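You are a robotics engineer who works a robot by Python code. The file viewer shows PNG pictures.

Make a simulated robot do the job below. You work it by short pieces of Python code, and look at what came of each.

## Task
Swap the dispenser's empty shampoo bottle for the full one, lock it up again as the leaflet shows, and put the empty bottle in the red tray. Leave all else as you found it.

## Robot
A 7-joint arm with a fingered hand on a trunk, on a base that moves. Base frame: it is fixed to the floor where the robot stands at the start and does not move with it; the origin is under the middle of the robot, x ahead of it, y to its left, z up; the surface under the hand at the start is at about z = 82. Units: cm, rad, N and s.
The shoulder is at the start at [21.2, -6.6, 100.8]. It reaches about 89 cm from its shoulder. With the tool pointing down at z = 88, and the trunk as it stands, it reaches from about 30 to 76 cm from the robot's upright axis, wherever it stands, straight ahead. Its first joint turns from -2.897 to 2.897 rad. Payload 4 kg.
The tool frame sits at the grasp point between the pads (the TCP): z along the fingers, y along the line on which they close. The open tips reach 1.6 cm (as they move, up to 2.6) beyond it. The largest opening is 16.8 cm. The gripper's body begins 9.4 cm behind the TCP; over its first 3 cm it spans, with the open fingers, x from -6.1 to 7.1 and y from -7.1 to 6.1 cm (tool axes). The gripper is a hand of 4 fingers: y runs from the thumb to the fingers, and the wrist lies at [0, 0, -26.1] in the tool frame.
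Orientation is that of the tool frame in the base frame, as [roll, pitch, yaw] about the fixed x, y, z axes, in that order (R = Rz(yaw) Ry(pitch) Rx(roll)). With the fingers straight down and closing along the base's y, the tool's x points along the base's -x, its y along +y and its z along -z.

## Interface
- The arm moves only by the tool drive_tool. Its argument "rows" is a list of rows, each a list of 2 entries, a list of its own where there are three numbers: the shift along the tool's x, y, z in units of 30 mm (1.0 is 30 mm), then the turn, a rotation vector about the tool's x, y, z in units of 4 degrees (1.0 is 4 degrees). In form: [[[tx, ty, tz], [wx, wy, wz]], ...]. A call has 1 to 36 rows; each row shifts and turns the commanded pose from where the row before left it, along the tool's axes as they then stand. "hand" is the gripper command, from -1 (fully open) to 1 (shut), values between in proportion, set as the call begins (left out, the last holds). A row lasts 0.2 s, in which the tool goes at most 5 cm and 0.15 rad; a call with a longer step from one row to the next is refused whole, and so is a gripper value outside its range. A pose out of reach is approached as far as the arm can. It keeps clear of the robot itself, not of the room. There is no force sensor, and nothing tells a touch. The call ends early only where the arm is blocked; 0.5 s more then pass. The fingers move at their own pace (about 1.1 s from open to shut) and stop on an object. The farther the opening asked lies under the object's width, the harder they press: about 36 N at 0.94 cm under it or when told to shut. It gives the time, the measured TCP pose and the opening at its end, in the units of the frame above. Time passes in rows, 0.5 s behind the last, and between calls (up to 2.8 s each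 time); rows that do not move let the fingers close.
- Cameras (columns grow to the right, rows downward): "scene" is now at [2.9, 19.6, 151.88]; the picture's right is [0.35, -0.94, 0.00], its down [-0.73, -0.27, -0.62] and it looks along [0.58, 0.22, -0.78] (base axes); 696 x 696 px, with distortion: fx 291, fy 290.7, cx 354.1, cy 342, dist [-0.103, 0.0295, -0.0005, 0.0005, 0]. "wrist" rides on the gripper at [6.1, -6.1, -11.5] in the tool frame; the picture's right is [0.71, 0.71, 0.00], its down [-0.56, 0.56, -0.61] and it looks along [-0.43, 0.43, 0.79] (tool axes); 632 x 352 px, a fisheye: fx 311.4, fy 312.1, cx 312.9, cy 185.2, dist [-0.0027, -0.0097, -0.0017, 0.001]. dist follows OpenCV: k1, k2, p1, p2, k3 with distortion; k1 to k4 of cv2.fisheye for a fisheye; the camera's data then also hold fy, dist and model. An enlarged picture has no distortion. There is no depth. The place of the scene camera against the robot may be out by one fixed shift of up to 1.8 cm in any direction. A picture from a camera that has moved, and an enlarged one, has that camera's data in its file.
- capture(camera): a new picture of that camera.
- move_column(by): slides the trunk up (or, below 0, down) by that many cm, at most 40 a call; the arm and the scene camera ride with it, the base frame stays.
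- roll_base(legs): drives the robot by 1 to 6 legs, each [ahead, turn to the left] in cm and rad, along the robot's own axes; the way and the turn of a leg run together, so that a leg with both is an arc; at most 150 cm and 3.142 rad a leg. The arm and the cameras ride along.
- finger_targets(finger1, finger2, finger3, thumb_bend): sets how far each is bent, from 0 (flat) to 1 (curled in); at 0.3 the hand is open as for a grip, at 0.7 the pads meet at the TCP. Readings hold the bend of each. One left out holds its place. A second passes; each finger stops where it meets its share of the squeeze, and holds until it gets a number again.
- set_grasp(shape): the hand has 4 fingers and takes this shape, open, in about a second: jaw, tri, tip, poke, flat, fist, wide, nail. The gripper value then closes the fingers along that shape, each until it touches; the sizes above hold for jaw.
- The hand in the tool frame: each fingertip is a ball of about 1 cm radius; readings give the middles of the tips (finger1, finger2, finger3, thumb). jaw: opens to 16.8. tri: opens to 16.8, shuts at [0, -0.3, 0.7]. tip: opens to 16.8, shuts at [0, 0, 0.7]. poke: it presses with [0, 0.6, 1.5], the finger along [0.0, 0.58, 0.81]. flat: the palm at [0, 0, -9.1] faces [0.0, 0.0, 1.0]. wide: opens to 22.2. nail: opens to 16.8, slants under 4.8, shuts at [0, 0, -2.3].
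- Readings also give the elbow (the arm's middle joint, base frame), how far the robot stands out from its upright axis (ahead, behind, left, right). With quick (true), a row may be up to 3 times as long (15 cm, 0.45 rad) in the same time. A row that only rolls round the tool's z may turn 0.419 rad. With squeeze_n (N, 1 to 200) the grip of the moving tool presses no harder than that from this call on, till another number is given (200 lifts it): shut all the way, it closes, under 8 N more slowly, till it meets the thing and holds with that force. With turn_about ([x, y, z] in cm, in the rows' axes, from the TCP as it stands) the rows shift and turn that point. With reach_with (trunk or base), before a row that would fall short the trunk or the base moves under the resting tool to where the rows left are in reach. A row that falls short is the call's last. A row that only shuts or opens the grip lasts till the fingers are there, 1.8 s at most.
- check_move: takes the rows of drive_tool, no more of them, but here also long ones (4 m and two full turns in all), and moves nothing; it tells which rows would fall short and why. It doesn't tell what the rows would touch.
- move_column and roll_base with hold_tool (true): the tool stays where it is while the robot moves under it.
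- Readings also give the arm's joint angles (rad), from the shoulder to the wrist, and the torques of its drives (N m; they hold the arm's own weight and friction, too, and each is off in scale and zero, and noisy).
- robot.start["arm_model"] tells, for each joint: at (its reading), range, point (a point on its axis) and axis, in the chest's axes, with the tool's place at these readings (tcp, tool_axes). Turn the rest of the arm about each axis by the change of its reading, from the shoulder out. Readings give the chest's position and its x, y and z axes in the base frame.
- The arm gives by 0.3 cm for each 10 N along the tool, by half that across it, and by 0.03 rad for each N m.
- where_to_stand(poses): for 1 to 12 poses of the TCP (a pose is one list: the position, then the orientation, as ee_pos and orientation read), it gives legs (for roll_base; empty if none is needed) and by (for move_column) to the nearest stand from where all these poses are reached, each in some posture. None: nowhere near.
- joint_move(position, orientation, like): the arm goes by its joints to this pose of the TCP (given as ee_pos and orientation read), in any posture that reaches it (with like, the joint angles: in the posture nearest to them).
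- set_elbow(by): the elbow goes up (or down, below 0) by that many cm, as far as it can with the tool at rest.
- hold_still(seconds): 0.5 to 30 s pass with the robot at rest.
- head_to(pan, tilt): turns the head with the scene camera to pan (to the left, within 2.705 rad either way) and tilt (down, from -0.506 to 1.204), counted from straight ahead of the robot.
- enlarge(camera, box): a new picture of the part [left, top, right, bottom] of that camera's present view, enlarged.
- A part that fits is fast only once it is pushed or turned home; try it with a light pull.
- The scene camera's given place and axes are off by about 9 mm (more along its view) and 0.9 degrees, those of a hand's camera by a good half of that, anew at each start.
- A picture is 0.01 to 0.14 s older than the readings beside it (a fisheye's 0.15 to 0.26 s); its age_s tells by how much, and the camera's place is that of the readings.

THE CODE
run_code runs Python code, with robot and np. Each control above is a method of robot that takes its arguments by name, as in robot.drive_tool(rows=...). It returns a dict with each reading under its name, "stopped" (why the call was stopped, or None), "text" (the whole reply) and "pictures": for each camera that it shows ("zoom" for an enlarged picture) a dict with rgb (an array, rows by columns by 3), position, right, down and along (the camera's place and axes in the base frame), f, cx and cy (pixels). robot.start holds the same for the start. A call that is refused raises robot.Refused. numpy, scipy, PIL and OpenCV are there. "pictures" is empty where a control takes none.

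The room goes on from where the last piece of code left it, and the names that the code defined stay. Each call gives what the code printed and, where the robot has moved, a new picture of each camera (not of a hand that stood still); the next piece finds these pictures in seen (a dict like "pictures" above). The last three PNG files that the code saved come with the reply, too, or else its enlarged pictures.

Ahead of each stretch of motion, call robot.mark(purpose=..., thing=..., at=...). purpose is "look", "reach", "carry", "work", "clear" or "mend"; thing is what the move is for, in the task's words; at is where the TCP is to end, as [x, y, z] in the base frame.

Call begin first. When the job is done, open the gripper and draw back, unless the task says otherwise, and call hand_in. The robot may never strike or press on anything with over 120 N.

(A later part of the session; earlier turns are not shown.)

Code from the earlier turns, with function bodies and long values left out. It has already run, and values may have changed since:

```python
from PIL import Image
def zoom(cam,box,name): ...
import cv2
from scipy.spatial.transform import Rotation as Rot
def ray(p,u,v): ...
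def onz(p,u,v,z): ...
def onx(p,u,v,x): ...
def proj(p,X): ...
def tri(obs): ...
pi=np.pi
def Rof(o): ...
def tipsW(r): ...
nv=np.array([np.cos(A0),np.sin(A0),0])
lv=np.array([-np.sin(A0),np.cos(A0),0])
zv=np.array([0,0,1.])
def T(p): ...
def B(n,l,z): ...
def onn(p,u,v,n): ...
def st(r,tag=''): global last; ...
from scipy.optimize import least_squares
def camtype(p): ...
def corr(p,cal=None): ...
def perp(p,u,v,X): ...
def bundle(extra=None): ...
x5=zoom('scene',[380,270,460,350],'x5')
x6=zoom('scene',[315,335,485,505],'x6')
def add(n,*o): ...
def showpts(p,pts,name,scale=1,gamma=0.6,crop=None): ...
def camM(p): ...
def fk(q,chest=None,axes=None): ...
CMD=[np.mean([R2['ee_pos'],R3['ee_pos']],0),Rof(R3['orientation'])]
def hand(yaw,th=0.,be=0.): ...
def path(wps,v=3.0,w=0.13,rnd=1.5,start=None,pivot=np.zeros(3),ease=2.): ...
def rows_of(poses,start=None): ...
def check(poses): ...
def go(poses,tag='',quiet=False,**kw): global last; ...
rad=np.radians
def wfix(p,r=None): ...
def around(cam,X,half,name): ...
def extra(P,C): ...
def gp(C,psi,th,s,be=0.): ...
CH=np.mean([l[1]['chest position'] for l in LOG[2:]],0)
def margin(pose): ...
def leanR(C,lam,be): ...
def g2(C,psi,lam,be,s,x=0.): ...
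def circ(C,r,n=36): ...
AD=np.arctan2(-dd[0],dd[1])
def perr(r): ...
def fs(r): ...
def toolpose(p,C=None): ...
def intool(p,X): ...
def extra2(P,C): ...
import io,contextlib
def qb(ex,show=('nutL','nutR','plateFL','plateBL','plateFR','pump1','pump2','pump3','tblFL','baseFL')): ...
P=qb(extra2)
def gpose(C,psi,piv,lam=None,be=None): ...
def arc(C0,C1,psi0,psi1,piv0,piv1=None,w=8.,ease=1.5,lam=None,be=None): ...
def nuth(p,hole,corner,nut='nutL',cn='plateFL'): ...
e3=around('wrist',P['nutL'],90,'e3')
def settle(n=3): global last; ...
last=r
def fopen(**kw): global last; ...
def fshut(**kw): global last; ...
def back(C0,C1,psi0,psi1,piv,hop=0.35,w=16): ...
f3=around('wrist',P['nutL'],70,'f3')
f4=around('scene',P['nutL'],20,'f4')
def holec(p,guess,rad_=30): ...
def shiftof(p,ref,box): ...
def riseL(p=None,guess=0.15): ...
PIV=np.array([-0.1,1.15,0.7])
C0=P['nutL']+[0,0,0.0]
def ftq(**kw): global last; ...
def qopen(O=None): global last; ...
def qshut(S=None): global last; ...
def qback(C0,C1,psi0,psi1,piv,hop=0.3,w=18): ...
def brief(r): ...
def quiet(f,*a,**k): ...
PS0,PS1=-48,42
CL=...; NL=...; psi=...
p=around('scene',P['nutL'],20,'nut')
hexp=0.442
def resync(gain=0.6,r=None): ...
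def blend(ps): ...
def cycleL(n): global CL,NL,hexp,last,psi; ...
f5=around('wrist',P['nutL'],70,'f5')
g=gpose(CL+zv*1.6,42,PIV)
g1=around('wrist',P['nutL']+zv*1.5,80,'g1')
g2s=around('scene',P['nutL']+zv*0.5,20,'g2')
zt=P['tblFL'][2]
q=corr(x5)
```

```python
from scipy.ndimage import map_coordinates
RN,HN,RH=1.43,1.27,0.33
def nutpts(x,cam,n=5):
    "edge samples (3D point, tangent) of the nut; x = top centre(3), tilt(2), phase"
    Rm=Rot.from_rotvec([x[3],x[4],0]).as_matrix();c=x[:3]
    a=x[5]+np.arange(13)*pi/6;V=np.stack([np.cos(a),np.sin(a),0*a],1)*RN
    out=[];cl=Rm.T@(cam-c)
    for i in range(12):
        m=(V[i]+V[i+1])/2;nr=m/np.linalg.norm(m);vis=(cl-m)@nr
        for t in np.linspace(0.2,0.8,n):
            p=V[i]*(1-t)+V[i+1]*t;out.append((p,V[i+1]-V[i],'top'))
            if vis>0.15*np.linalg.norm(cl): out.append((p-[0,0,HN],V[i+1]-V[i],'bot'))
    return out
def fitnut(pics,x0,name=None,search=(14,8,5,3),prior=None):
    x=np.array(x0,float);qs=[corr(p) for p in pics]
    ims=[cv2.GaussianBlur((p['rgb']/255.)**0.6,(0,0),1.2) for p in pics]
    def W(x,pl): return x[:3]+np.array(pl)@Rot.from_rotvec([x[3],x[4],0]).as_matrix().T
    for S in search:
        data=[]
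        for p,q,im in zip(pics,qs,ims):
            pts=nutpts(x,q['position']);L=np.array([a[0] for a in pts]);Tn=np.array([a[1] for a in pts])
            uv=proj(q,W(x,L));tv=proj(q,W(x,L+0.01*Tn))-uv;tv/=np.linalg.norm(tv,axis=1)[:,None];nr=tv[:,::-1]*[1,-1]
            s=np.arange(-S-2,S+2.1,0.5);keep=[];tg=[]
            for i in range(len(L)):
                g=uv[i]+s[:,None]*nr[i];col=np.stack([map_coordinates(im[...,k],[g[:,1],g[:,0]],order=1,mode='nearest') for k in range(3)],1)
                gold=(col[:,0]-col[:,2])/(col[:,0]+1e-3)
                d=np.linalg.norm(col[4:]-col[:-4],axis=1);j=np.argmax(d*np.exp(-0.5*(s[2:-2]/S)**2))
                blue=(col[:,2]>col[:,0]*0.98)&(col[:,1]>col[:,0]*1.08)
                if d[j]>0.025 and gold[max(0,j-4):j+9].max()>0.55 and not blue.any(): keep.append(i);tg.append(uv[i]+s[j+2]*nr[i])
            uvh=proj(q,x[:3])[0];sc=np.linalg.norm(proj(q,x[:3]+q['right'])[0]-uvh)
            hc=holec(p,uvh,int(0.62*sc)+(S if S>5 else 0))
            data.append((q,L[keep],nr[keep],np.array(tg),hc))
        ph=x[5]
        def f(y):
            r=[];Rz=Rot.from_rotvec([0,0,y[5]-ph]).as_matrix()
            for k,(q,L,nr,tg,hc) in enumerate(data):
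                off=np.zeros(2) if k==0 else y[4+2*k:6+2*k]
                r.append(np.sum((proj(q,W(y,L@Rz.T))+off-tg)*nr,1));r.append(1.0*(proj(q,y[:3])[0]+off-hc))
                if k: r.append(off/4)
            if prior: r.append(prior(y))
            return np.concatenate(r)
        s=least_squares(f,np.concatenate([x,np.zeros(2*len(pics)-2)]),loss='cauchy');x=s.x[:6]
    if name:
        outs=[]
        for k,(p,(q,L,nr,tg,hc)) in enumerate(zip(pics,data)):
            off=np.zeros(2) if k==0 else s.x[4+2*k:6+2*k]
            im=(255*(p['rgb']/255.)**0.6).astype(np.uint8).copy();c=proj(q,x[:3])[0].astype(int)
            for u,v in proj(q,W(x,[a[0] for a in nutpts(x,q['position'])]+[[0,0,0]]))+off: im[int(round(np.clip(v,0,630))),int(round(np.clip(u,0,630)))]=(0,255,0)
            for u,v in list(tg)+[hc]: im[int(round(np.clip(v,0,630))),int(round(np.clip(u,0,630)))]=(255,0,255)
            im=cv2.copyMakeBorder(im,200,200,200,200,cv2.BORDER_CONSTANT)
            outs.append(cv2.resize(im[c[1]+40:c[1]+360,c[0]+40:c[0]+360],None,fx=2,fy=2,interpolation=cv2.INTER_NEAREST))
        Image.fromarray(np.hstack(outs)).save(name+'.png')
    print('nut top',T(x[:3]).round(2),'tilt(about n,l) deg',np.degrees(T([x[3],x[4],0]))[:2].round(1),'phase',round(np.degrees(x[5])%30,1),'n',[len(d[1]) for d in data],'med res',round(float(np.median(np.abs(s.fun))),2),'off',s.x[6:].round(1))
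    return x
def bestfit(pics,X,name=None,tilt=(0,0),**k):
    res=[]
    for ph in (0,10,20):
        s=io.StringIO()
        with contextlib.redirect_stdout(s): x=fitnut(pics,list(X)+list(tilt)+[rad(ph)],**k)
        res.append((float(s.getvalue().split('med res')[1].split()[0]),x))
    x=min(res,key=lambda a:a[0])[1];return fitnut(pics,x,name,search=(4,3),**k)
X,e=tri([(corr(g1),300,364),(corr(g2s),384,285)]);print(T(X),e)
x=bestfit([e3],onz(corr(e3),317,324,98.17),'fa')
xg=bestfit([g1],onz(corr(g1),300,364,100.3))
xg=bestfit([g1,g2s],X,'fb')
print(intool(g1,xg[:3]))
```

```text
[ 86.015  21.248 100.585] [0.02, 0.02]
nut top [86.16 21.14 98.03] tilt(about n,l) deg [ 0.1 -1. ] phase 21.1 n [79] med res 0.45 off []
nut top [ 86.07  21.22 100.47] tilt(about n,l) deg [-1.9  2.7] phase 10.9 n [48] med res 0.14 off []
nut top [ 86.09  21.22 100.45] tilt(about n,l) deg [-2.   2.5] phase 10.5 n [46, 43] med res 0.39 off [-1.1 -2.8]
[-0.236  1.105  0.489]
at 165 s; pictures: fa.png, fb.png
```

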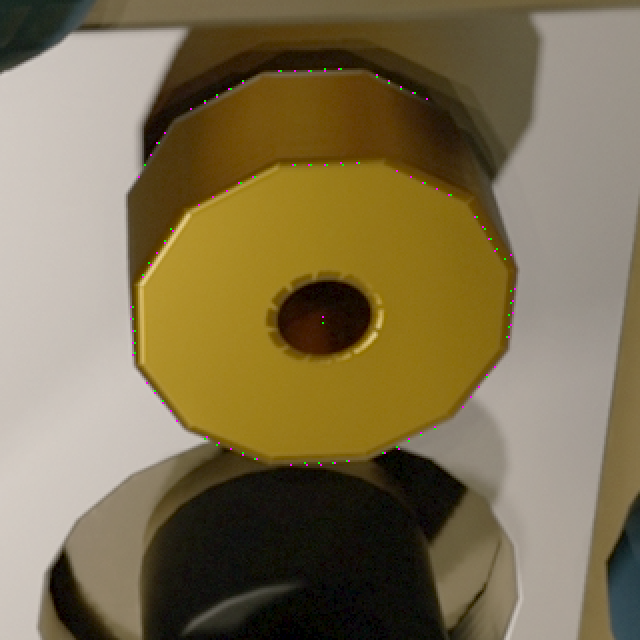

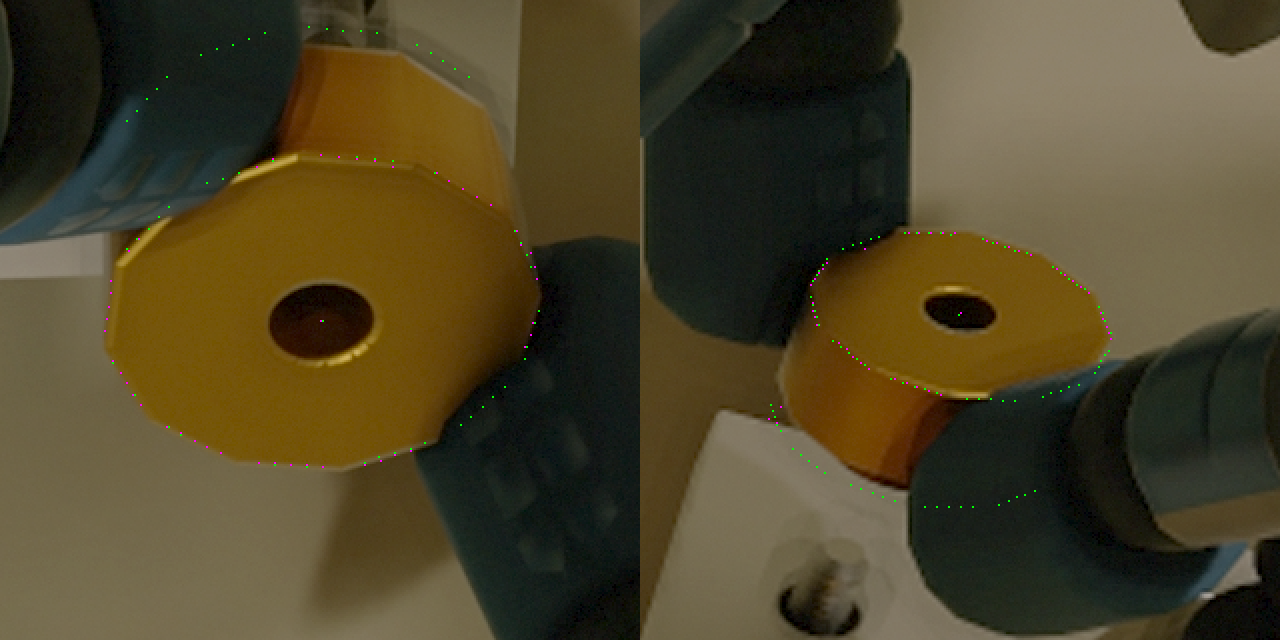

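```python
HN=1.1
x=quiet(bestfit,[e3],onz(corr(e3),317,324,98.17));fitnut([e3],x);xg=fitnut([g1,g2s],xg,'fb',search=(8,4,3))
resync(0.5)
NP=intool(g1,xg[:3]);print(NP)
Rz=lambda a:Rot.from_rotvec([0,0,rad(a)]).as_matrix()
Rc=CMD[1].copy();RT=Rz(52.4)@Rc
ZT=81.8
SL=B(56.5,45.3,ZT+1.65)
ps=path([(B(82.5,24,103.3),Rz(4)@Rc),(B(72,37,102.5),Rz(28)@Rc),(B(58,45,94),RT),(SL+2.2*zv,RT,2.0)],v=3.5,pivot=NP,rnd=2)
print([round(float(margin(q)),1) for q in ps]);check(ps)
for q in ps[::2]: print(T(q[0]).round(1),T(q[0]+q[1]@[-8.3,0,0.7]).round(1),T(q[0]+q[1]@[7.5,-7.5,-11.5]).round(1))
```

```text
nut top [86.16 21.4  98.34] tilt(about n,l) deg [2.5 0.9] phase 20.3 n [78] med res 0.55 off []
nut top [ 86.11  21.21 100.43] tilt(about n,l) deg [-2.   2.3] phase 10.5 n [54, 55] med res 0.36 off [-0.6 -2.9]
[-0.245  1.114  0.506]
[1.7, 2.9, 4.5, 6.1, 7.6, 9.0, 10.5, 12.3, 14.4, 16.5, 18.4, 20.0, 21.2, 22.0, 22.6, 23.0, 23.3, 23.4]
18 every row is in reach
fingertips at the last pose, as now bent (base frame): [[41.3, 52.2, 85.0], [47.1, 56.4, 85.4], [55.4, 54.7, 85.8], [47.8, 52.4, 85.5]]
[ 84.5  21.2 101.3] [ 89.7  14.7 101.1] [ 73.1  22.6 111.9]
[ 80.6  24.8 103.2] [ 86.3  18.8 103. ] [ 69.1  25.  113.8]
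[ 76.3  29.8 103.3] [ 83.   24.9 103.1] [ 64.9  28.  113.9]
[ 72.   34.7 102.7] [ 79.5  31.1 102.4] [ 61.1  31.1 113.3]
[ 67.2  38.4 100.3] [ 75.1  36.  100.1] [ 57.   33.  110.9]
[62.1 41.3 97.1] [70.4 40.2 96.9] [ 52.9  34.4 107.8]
[58.2 43.5 93.7] [66.6 43.5 93.5] [ 50.1  35.4 104.3]
[56.9 44.  90. ] [65.3 44.  89.7] [ 48.8  35.9 100.6]
[56.3 44.1 86.6] [64.6 44.2 86.3] [48.2 36.  97.2]
at 165 s; pictures: scene, wrist, fb.png
```

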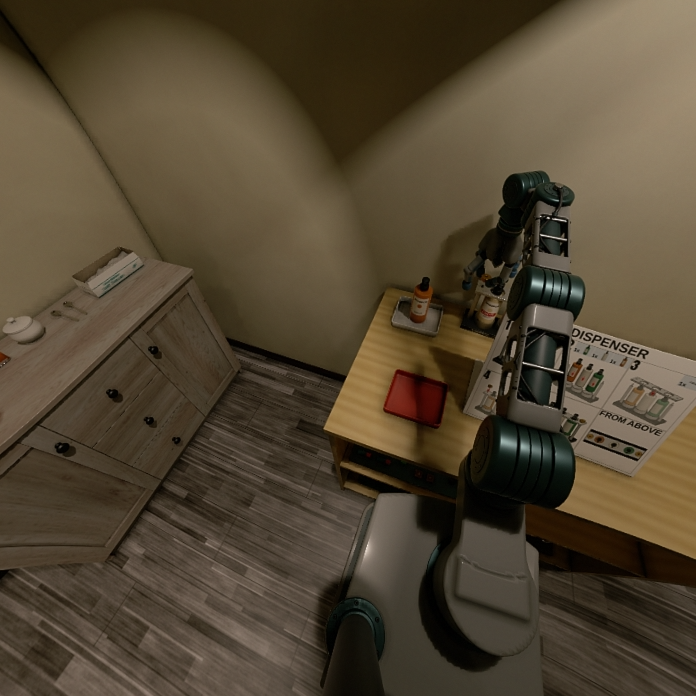

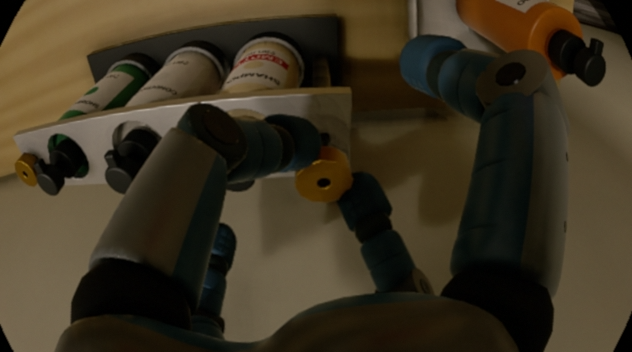

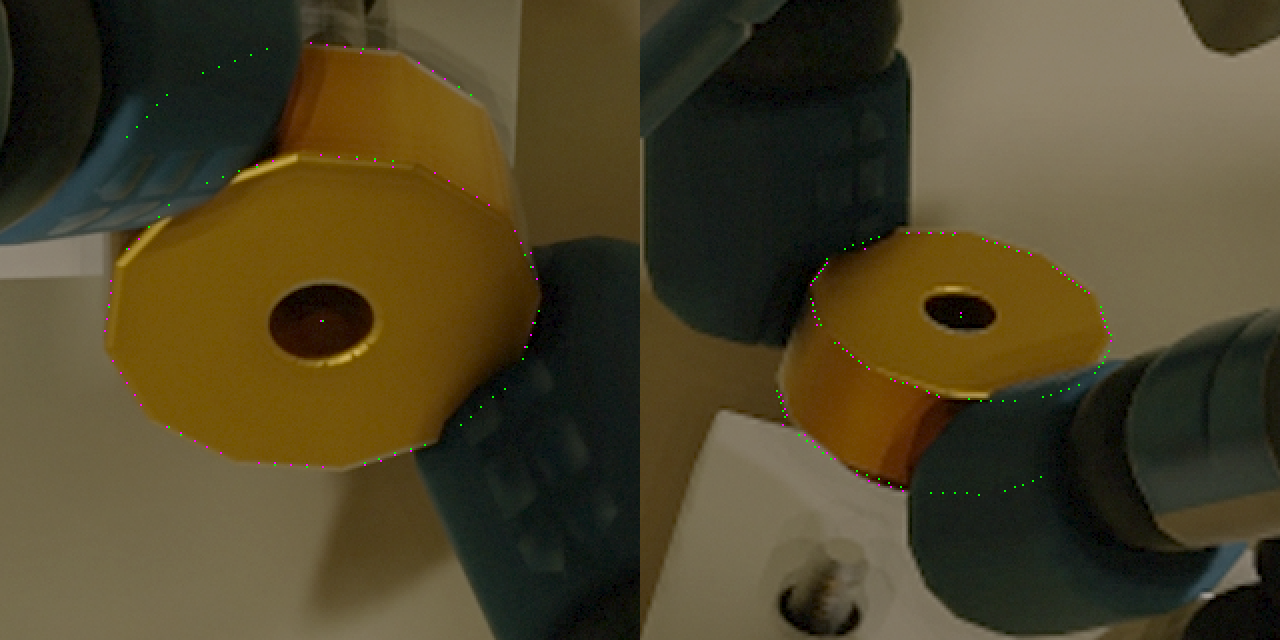

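```python
robot.mark(purpose='carry',thing='left nut of the dispenser',at=[round(float(x),1) for x in SL-RT@NP])
r=go(ps,'carry')
h1=around('wrist',SL+2.2*zv,100,'h1')
h2=around('scene',SL+zv,35,'h2')
h3=around('scene',P['nutL']-zv,20,'h3')
```

```text
carry t 170.1 stop None T [56.43 44.23 86.14] err [0.2  0.07 0.06] rot [-0. -0. -0.] q [-1.991, 1.723, 0.838, 1.29, -0.066, 0.941, -1.246] tq [0.01, 0.41, -11.99, -5.15, 0.01, -0.21, -0.01] tips [[6.41, -0.01, 0.73], [0.01, 3.08, 0.93], [-7.94, -0.09, 0.69], [0.04, -0.86, 0.45]] chest z 109.34
h1 [226, 81, 426, 281] predicted at [311.  316.6] f 906.2
h2 [337, 329, 407, 399] predicted at [350.3 353.5] f 2872.0
h3 [462, 264, 502, 304] predicted at [354.4 360.9] f 4126.3
at 170 s; pictures: scene, wrist, h1.png, h2.png, h3.png
```

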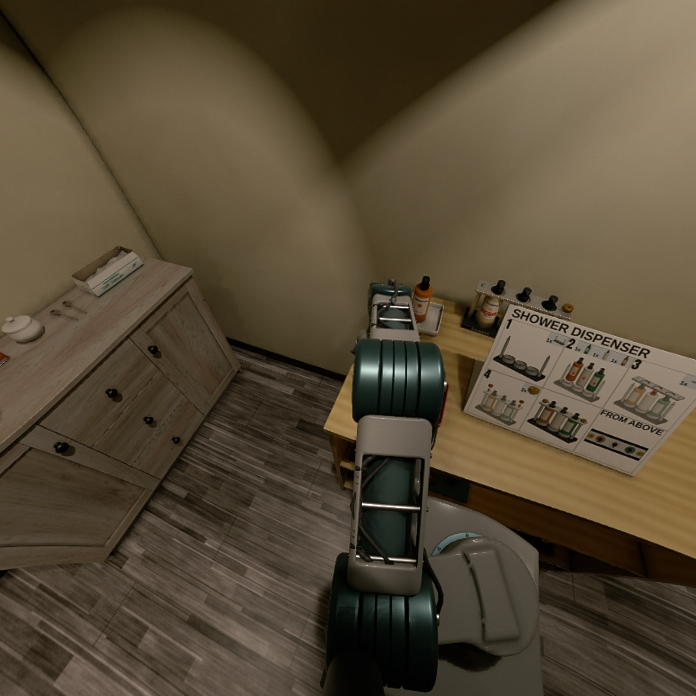

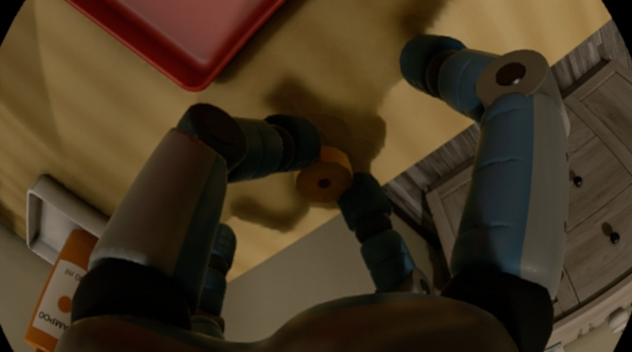

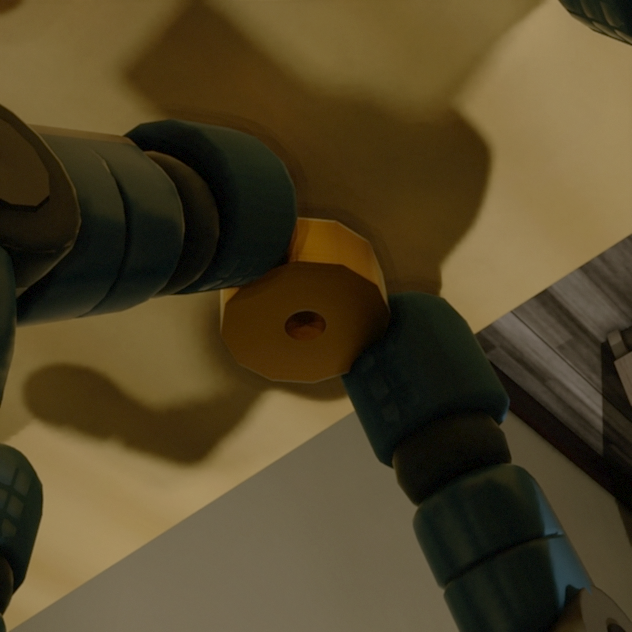

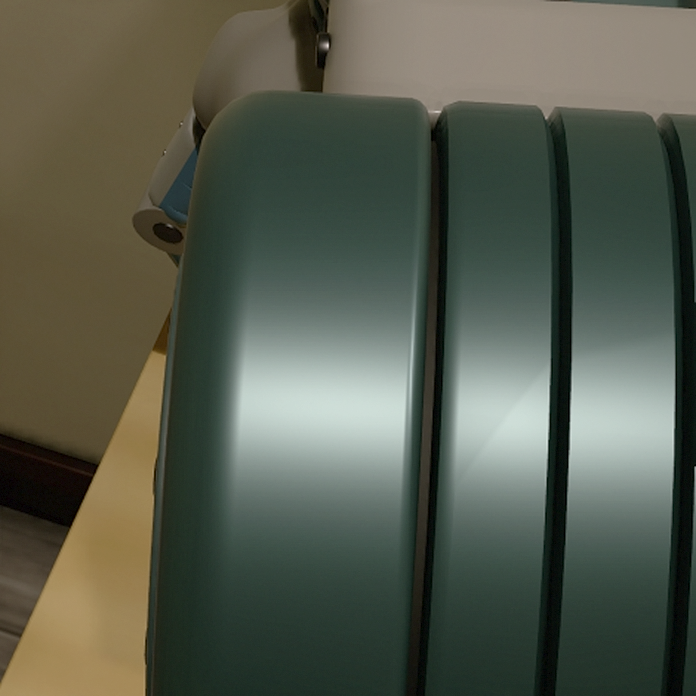

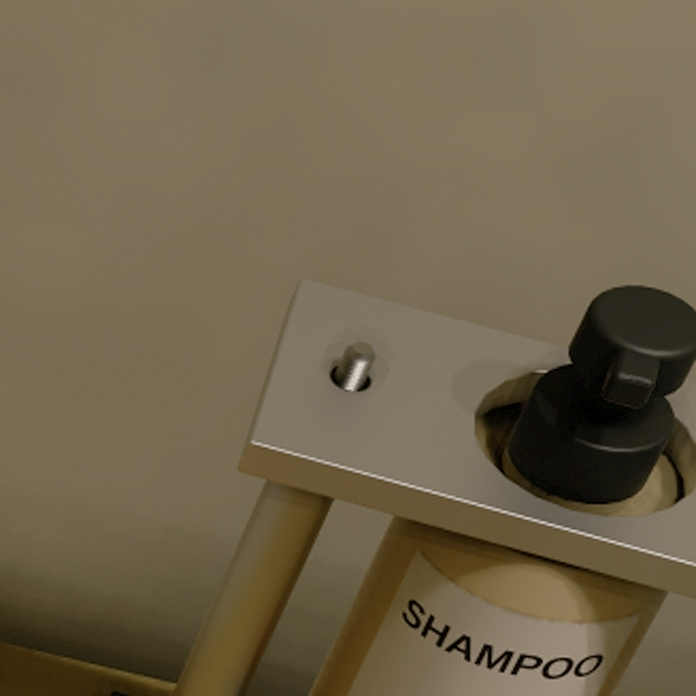

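```python
def onl(p,u,v,l):
    o,d=ray(p,u,v); return T(o+d*(l-o@lv)/(d@lv))
print([onl(corr(h1),u,v,51.13).round(2) for u,v in [(5,630),(340,410),(630,236)]])
RH0=last
resync(0.5)
robot.mark(purpose='carry',thing='left nut of the dispenser',at=[round(float(x),1) for x in SL-RT@NP])
r=go(path([(SL-0.05*zv,RT)],v=0.7,pivot=NP),'down')
h4=around('wrist',SL,100,'h4')
```

```text
[array([75.89, 51.13, 81.25]), array([60.83, 51.13, 81.08]), array([52.68, 51.13, 81.44])]
down t 171.8 stop None T [56.2  44.1  84.04] err [-0.03 -0.06  0.21] rot [-0.   0.4 -0. ] q [-1.981, 1.716, 0.876, 1.302, -0.065, 0.901, -1.251] tq [-0.03, 0.28, -9.97, -4.05, -0.12, -0.86, -0.08] tips [[6.45, 0.01, 0.79], [0.02, 2.93, 0.89], [-7.94, -0.09, 0.69], [-0.03, -1.12, 0.85]] chest z 109.35
h4 [228, 85, 428, 285] predicted at [304.3 312.5] f 905.1
at 172 s; pictures: scene, wrist, h4.png
```

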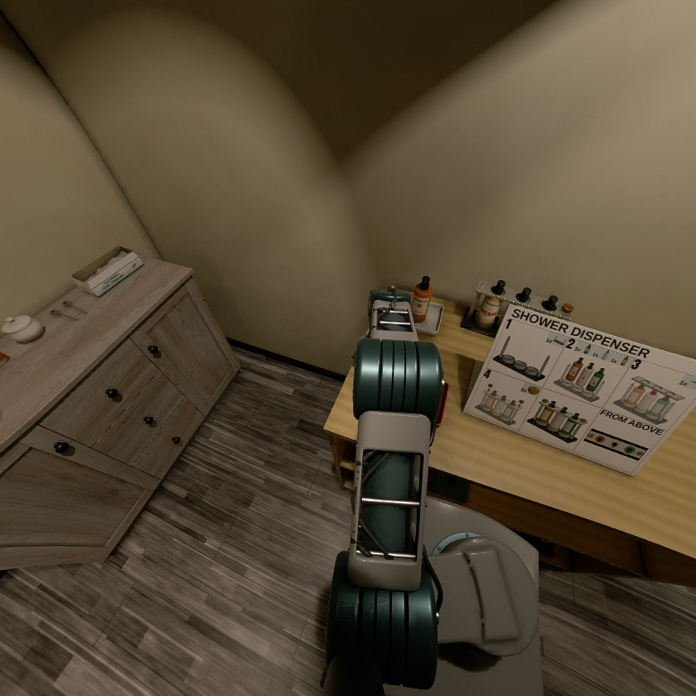

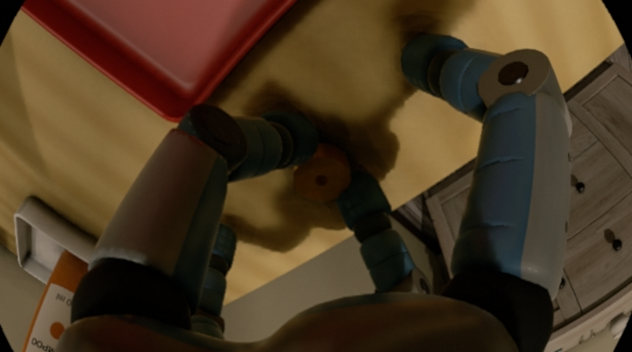

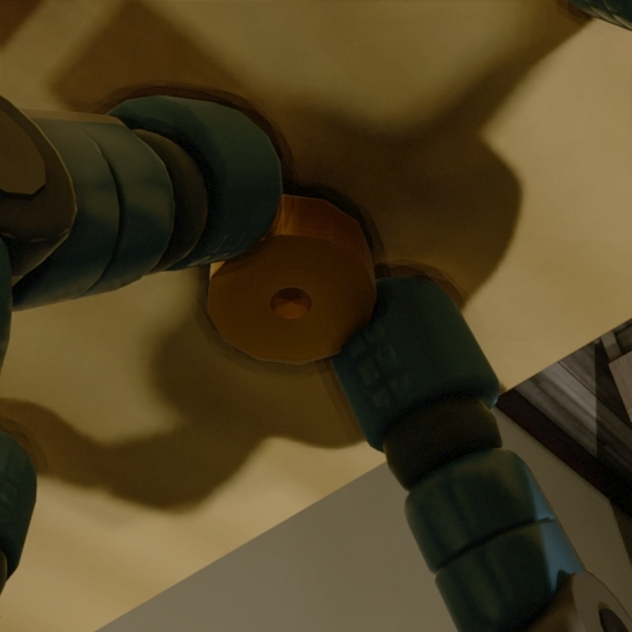

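```python
robot.mark(purpose='clear',thing='left nut of the dispenser',at=[round(float(x),1) for x in CMD[0]+4*zv])
qopen(dict(finger2=0.51,thumb_bend=0.63,finger1=0.372));fs(last)
h5=around('wrist',SL,100,'h5')
r=go(path([(CMD[0]+3.5*zv,RT)],v=2),'rise')
h6=around('wrist',SL,80,'h6')
```

```text
173.1 [0.37, 0.51, 0.37, 0.66] [[7.87, -0.03, 0.74], [-0.02, 4.81, 0.91], [-7.94, -0.09, 0.69], [0.05, -2.57, 1.02]] (array([-0.14,  0.17,  0.38]), array([-0.2, -0.3,  0. ])) [1.46, 1.53, -7.79, -2.54, 1.29, 0.28, -0.04]
h5 [222, 78, 422, 278] predicted at [308.3 320.4] f 908.6
rise t 174.4 stop None T [56.09 44.1  87.39] err [-0.14 -0.06  0.06] rot [-0.2  0.  -0.2] q [-1.977, 1.712, 0.798, 1.318, -0.068, 0.955, -1.246] tq [0.39, -0.18, -11.79, -5.56, -0.24, 0.05, -0.05] tips [[7.87, -0.03, 0.74], [0.05, 4.88, 0.75], [-7.94, -0.09, 0.69], [-0.03, -2.43, 0.7]] chest z 109.3
h6 [243, 65, 403, 225] predicted at [309.6 329.2] f 1138.1
at 174 s; pictures: scene, wrist, h5.png, h6.png
```

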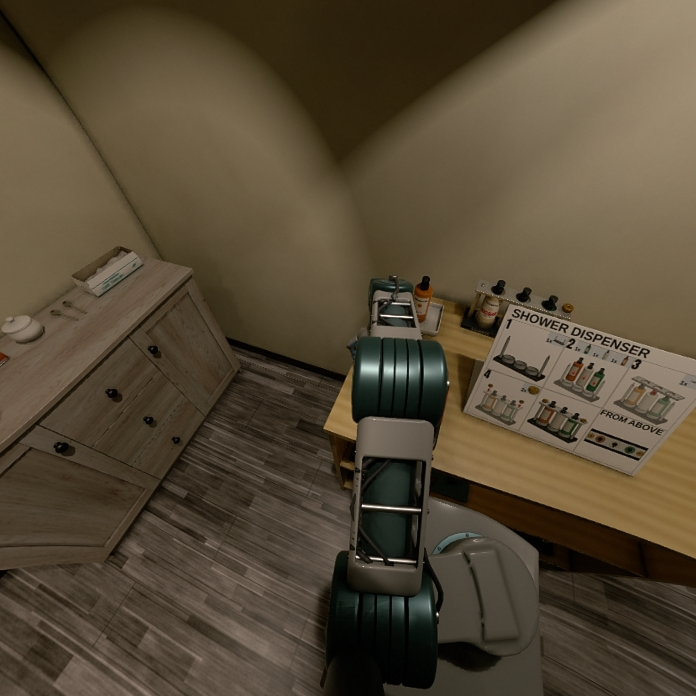

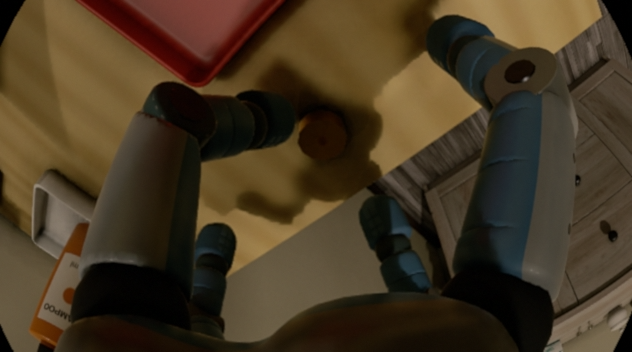

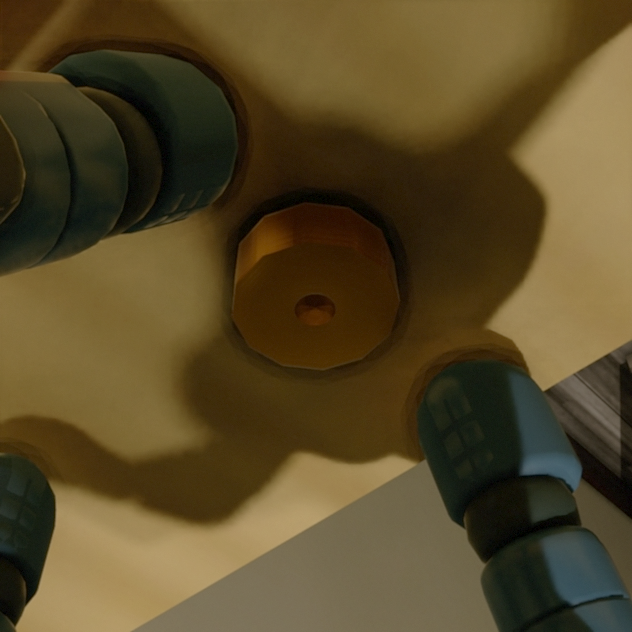

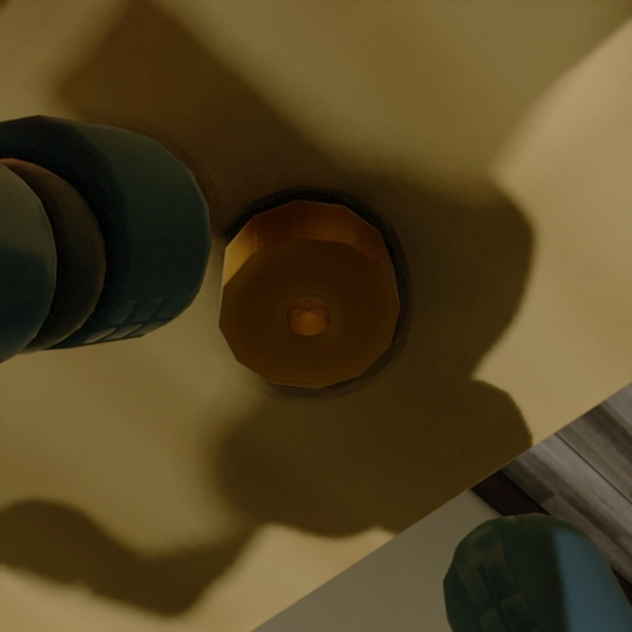

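```python
XL,e=tri([(corr(h5),315,309),(corr(h6),308,317)]);print('left nut on table',T(XL),e,T(onz(corr(h5),315,309,83.5)),T(onz(corr(h6),308,317,83.5)))
RTL=RT.copy()
resync(0.5)
LAM,BE=4.5,0.
CR=P['nutR'].copy()
gh=gpose(CR+zv*3.3,-42,PIV,lam=5.5)
ps=path([(B(60,43,99),Rz(-20)@RT),(B(70,36,105),hand(AD+rad(30),rad(3))),(B(79,22,105),hand(AD-rad(15),rad(4))),(B(81,4,104),gh[1]),(gh[0],gh[1],2.0)],v=4,rnd=2)
print([round(float(margin(q)),1) for q in ps]);check(ps)
def segd(X,a,b):
    t=np.clip((X-a)@(b-a)/((b-a)@(b-a)),0,1);return np.linalg.norm(X-a-t*(b-a))
LEAF=[P['leafTL'],B(63.0,-23.6,108.4)]
def handpts(q,tips=None):
    tips=np.array(last['fingertips']) if tips is None else tips
    L=[(t+[0,0,0.2],1.5) for t in tips]+[(np.array(a,float),1.6) for a in ([8.3,0,-4],[-8.3,0,-4],[0,7,-4],[0,-6,-4])]+[(np.array([0,0,z]),7.3) for z in(-12,-17)]+[(np.array([0,0,-26.]),7.5),(np.array([7,-7,-12.5]),3.)]
    return [(q[0]+q[1]@a,r) for a,r in L]
OBST={'leaf':(LEAF[0],LEAF[1],0.3),'leafL':(P['leafTL'],P['leafBL'],0.3),'full':(B(81.2,37.5,84),B(81.2,37.5,96.5),2.0)}
for i in (1,2,3): OBST['p%d'%i]=(P['pump%d'%i]-zv*3,P['pump%d'%i]-zv*1.0,1.4)
def clear(ps,skip=(),tips=None):
    out={}
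    for k,(a,b,r0) in OBST.items():
        if k in skip: continue
        d=[min(segd(X,a,b)-r-r0 for X,r in handpts(q,tips)) for q in ps];out[k]=(round(float(min(d)),1),int(np.argmin(d)))
    out['wall']=round(float(min(94.4-X@nv-r for q in ps for X,r in handpts(q,tips))),1)
    print(out)
clear(ps)
```

```text
left nut on table [56.374 45.235 83.313] [0.07, 0.07] [56.217 45.165 83.5  ] [56.338 45.095 83.5  ]
[23.1, 22.2, 20.8, 19.3, 17.8, 16.5, 15.1, 13.6, 12.2, 10.8, 10.0, 9.2, 8.5, 7.6, 6.7, 5.9, 5.6, 5.5, 5.2, 4.8, 4.1, 3.2, 2.3, 1.6, 1.4]
25 every row is in reach
fingertips at the last pose, as now bent (base frame): [[87.3, 19.6, 101.7], [86.6, 10.4, 101.7], [78.0, 6.9, 100.9], [80.7, 14.7, 101.1]]
{'leaf': (5.8, 17), 'leafL': (5.8, 17), 'full': (5.9, 14), 'p1': (2.3, 18), 'p2': (2.0, 20), 'p3': (1.2, 24), 'wall': 3.6}
at 174 s; pictures: scene, wrist
```

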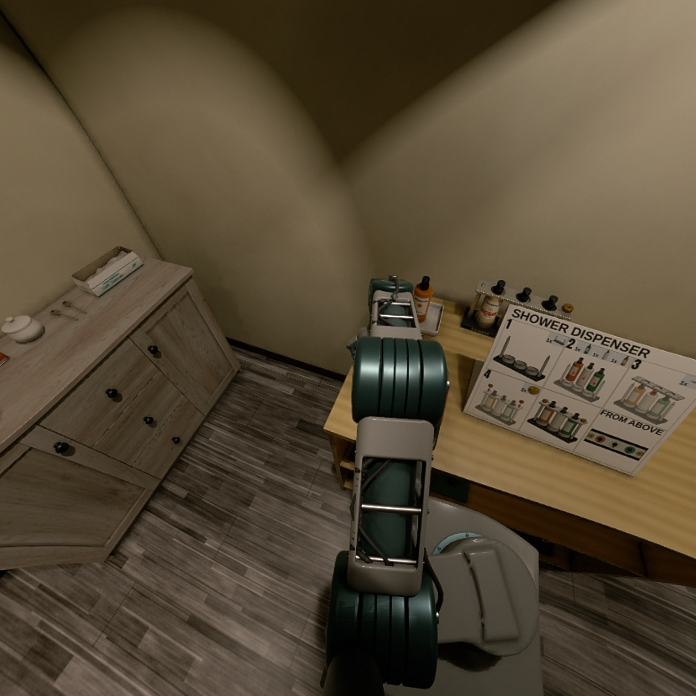

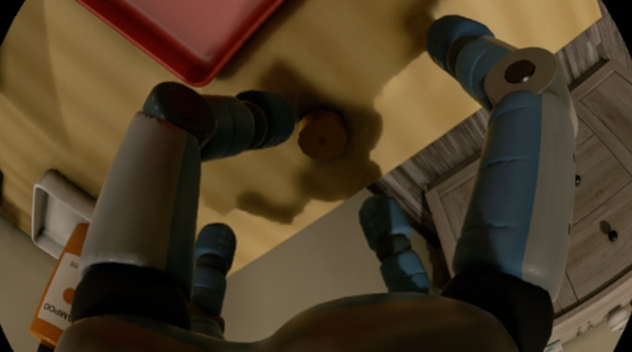

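```python
robot.mark(purpose='reach',thing='right nut of the dispenser',at=[round(float(x),1) for x in gh[0]])
r=go(ps,'hoverR')
i1=around('wrist',P['nutR'],80,'i1')
i2=around('scene',P['nutR'],25,'i2')
```

```text
hoverR t 179.9 stop None T [ 83.66  -1.2  101.93] err [ 0.15  0.25 -0.15] rot [-0.1 -0.   0.2] q [-0.051, 0.33, 0.99, 0.468, 0.213, 1.59, 0.314] tq [0.31, 0.63, -12.74, -5.85, 0.1, -0.06, -0.04] tips [[7.87, -0.03, 0.74], [0.05, 4.88, 0.75], [-7.94, -0.09, 0.69], [0.05, -2.34, 0.59]] chest z 109.74
i1 [236, 68, 396, 228] predicted at [318.8 333.4] f 1142.7
i2 [542, 282, 592, 332] predicted at [353.9 361.7] f 3486.5
at 180 s; pictures: scene, wrist, i1.png, i2.png
```

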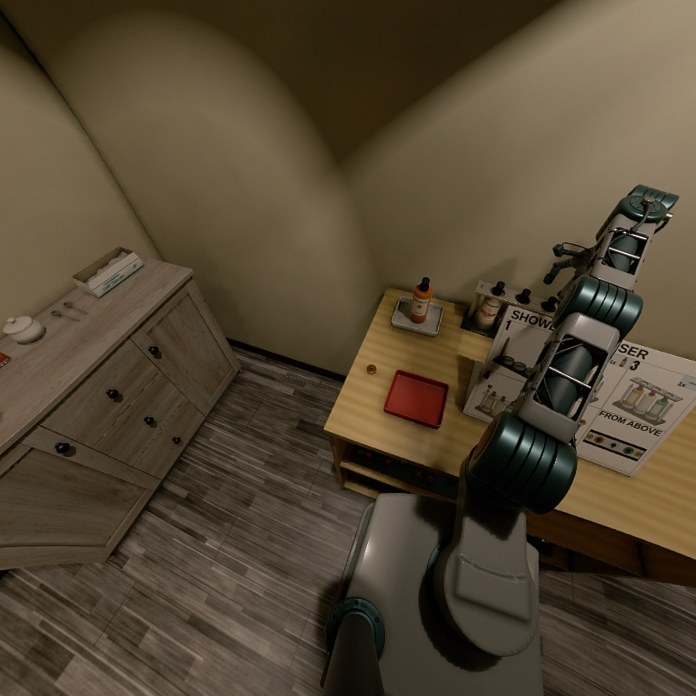

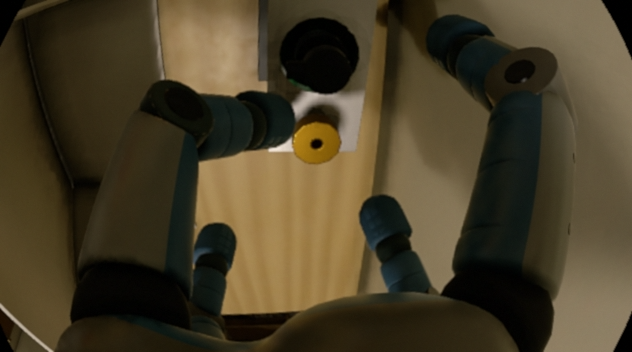

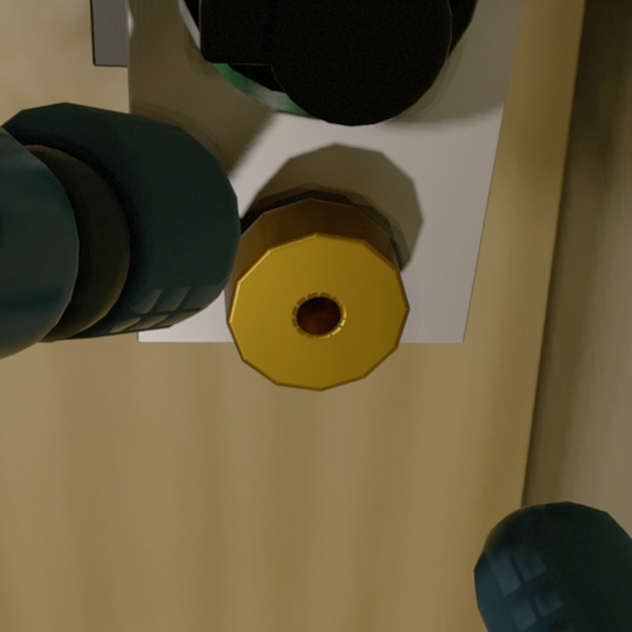

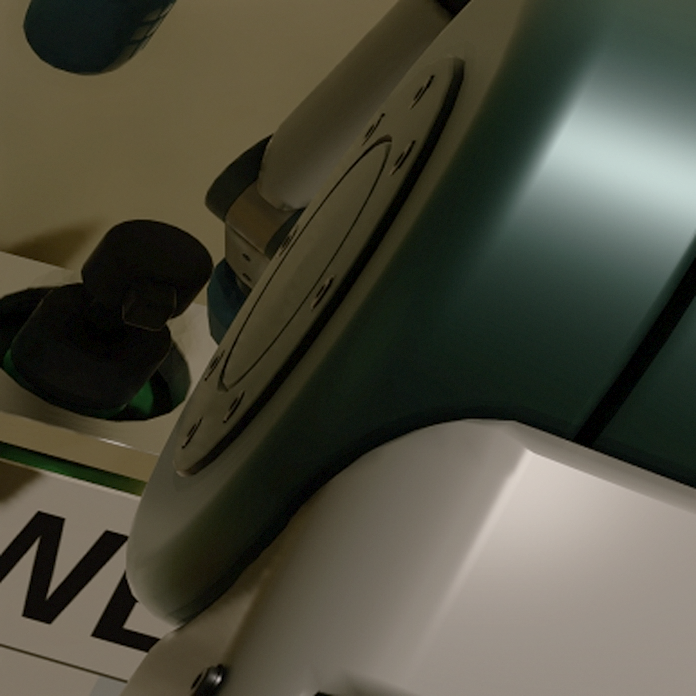

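```python
print(T(onz(corr(i1),319,315,98.17)),T(onz(corr(i1),464,343,96.48)),T(onz(corr(i1),138,341,96.48)))
CR=(onz(corr(i1),319,315,98.17)*0.7+P['nutR']*0.3)
resync(0.6)
g=gpose(CR+zv*0.08,-42,PIV);print(margin(g))
robot.mark(purpose='reach',thing='right nut of the dispenser',at=[round(float(x),1) for x in g[0]])
r=go(path([g],v=1.2),'downR')
i3=around('wrist',CR,90,'i3')
hc=holec(i3,proj(corr(i3),CR)[0],45);print(hc,T(onz(corr(i3),*hc,98.17)))
```

```text
[84.302 -2.037 98.17 ] [87.013 -3.836 96.48 ] [81.347 -3.36  96.48 ]
1.9928463072855465
downR t 181.3 stop None T [83.55 -1.38 98.92] err [ 0.02 -0.16  0.04] rot [-0.1  0.1  0.2] q [-0.136, 0.433, 1.086, 0.393, 0.298, 1.587, 0.213] tq [0.08, 0.36, -13.24, -5.69, 0.1, -0.12, -0.02] tips [[7.87, -0.03, 0.74], [0.05, 4.88, 0.75], [-7.94, -0.09, 0.69], [0.05, -2.34, 0.59]] chest z 109.74
i3 [236, 81, 416, 261] predicted at [310.5 331.3] f 1018.4
[303.107 338.485] [84.19  -2.263 98.17 ]
at 181 s; pictures: scene, wrist, i3.png
```

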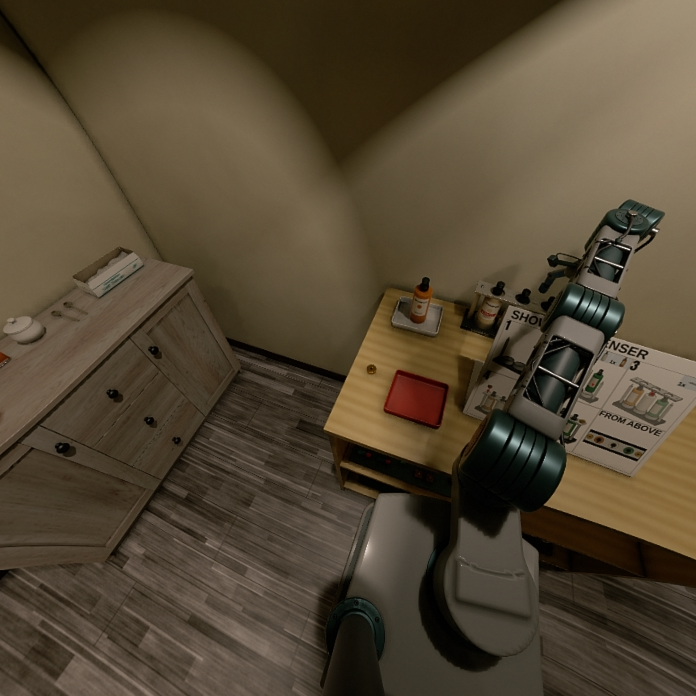

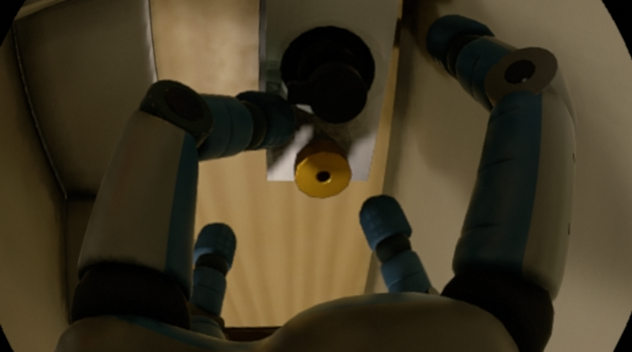

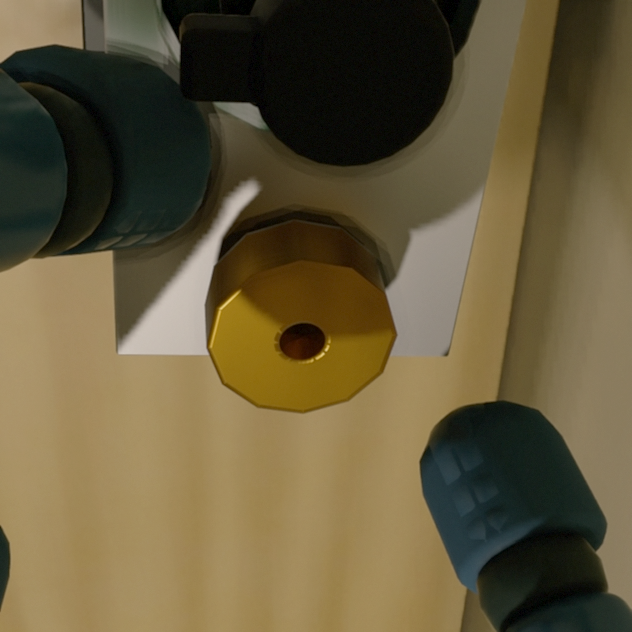

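```python
CR=B(84.23,-2.2,98.17)
resync(0.4)
PR0,PR1=-42,48
robot.mark(purpose='work',thing='right nut of the dispenser',at=[round(float(x),1) for x in gpose(CR,PR1,PIV)[0]])
fshut()
i4=around('wrist',CR,90,'i4')
CC=CR+zv*0.1
r=go(arc(CC,CC,PR0,PR1,PIV,w=7),'turn');NR=1
i5=around('wrist',CR,90,'i5')
```

```text
182.5 [0.37, 0.59, 0.37, 0.7] [[7.87, -0.03, 0.74], [-0.01, 3.08, 0.79], [-7.94, -0.09, 0.69], [-0.09, -0.88, 0.77]] (array([-0.02,  0.13,  0.15]), array([-0. ,  0.1,  0.3])) [1.06, 1.36, -12.85, -5.76, 0.2, -1.27, -0.02]
183.5 [0.37, 0.59, 0.37, 0.68] [[7.87, -0.03, 0.74], [-0.01, 3.08, 0.79], [-7.94, -0.09, 0.69], [0.02, -0.89, 0.44]] (array([ 0.16,  0.02, -0.1 ]), array([-0.2,  0. ,  0.3])) [1.93, 1.66, -13.74, -6.56, 0.28, -1.01, -0.03]
i4 [236, 91, 416, 271] predicted at [304.4 318.1] f 1023.6
turn t 187.1 stop None T [83.28 -2.85 99.09] err [0.   0.06 0.18] rot [-0.1  0.1  0.1] q [-0.159, 0.511, 1.152, 0.278, 0.148, 1.637, -1.262] tq [1.14, 1.08, -12.01, -5.06, 0.09, -1.55, 0.04] tips [[7.87, -0.03, 0.74], [-0.04, 3.04, 0.96], [-7.94, -0.09, 0.69], [0.0, -0.73, 0.85]] chest z 110.05
i5 [237, 87, 417, 267] predicted at [307.1 320.8] f 1022.1
at 187 s; pictures: scene, wrist, i4.png, i5.png
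```

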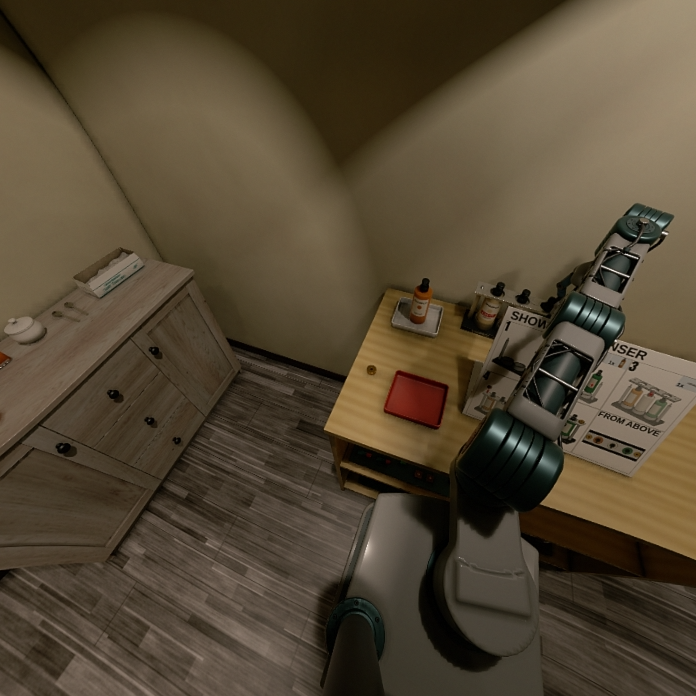

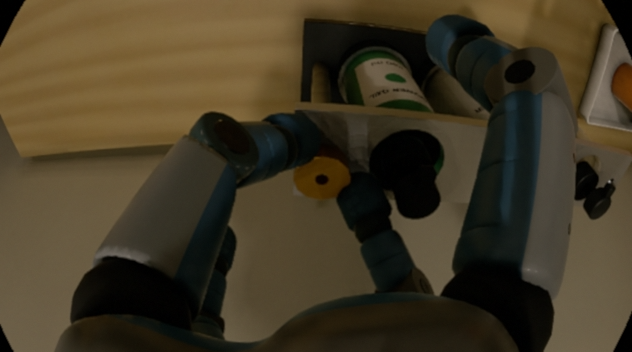

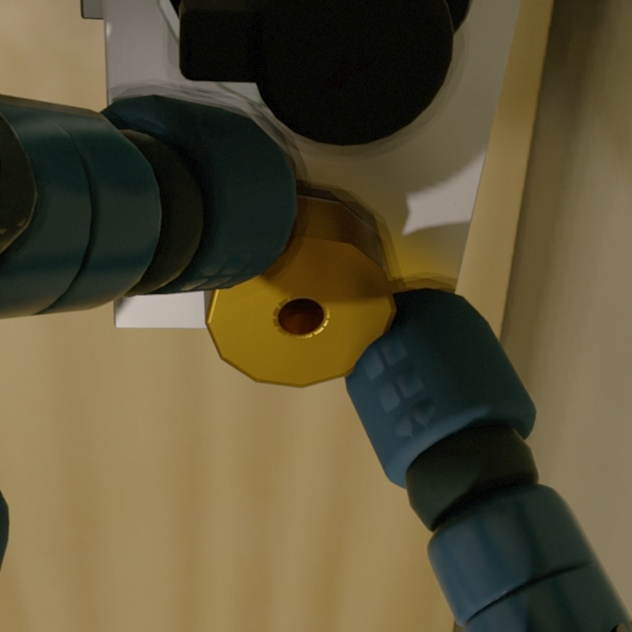

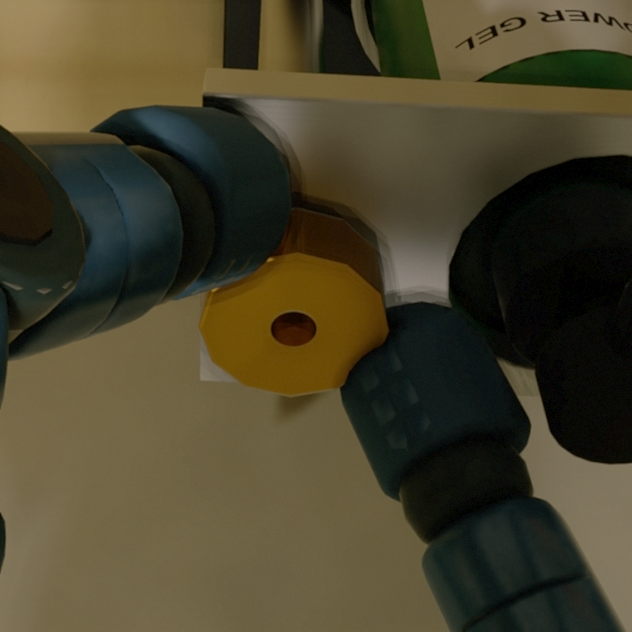

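```python
def findpatch(p,ref,uv,half=26,rng=60):
    g=lambda a:cv2.GaussianBlur(cv2.cvtColor(a['rgb'],cv2.COLOR_RGB2GRAY),(0,0),1.2)
    a=g(ref)[uv[1]-half:uv[1]+half+1,uv[0]-half:uv[0]+half+1];b=cv2.copyMakeBorder(g(p),100,100,100,100,cv2.BORDER_REPLICATE)
    x0,y0=uv[0]+100-half-rng,uv[1]+100-half-rng
    m=cv2.matchTemplate(b[y0:y0+2*(half+rng)+1,x0:x0+2*(half+rng)+1],a,cv2.TM_CCOEFF_NORMED);_,mx,_,(x,y)=cv2.minMaxLoc(m[1:-1,1:-1]);x+=1;y+=1
    f=lambda a,b,c:0.5*(a-c)/(a-2*b+c)
    return np.array(uv)+[x-rng+f(*m[y,x-1:x+2]),y-rng+f(*m[y-1:y+2,x])],mx
def relheight(p,cuv,Xc,axis,hguess):
    q=corr(p);o,d=ray(q,*cuv);e=(Xc-o)-((Xc-o)@d)*d;q['position']=q['position']+e
    hc=holec(p,proj(q,axis+zv*hguess)[0],42);o,d=ray(q,*hc)
    t=((axis-o)[:2]@d[:2])/(d[:2]@d[:2]);X=o+t*d;return X[2]-axis[2],np.cross(d[:2],(X-axis)[:2])/np.linalg.norm(d[:2])
XCR=onz(corr(i5),206,69,95.73)
BASER=relheight(i5,(206,69),XCR,CR,0);print(BASER)
def riseR(guess):
    p=quiet(around,'wrist',CR+zv*guess,90,'nut');uv,mx=findpatch(p,i5,(206,69),half=20)
    a=relheight(p,uv,XCR,CR,guess);return round(a[0]-BASER[0]+0.025,3),round(float(a[1]-BASER[1]),2),round(mx,2)
def cycleR(n,pull=0.2):
    global CC,NR,last
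    for k in range(n):
        hx=0.025*NR
        C1=CR+zv*max(0.08,hx-0.2)
        robot.mark(purpose='work',thing='right nut of the dispenser',at=[round(float(x),1) for x in gpose(C1,PR1,PIV)[0]])
        qopen();e0=perr(last)[0];resync();qback(CC,C1,PR1,PR0,PIV,hop=0.25 if NR<8 else 0.1);e1=perr(last)[0];resync(0.4);qshut()
        CC=C1+zv*pull
        r=go(arc(C1,CC,PR0,PR1,PIV,w=12,ease=2),'turn',quiet=True,quick=True);NR+=1
        m=riseR(0.025*NR);print(NR,'RISE',m,'free',e0,e1,brief(r))
        if r['stopped'] or abs(m[0]-0.025*NR)>0.12 or abs(m[1])>0.08: break
cycleR(6,pull=0.05)
```

```text
(np.float64(0.15823944129701317), np.float64(-0.21105781459868758))
2 RISE (np.float64(0.064), 0.11, 0.98) free [ 0.08 -0.04 -0.15] [-0.02  0.12  0.02] t 195.2 err [ 0.07 -0.03  0.13] rot [-0.  -0.2 -0. ] A [3.25 1.06] B [-0.91  0.53] tq [-0.5, -0.27, -14.76, -6.44, -0.3, -0.3, -0.02] q45 [0.251, 0.161] ch 109.95
at 195 s; pictures: scene, wrist, nut.png
```

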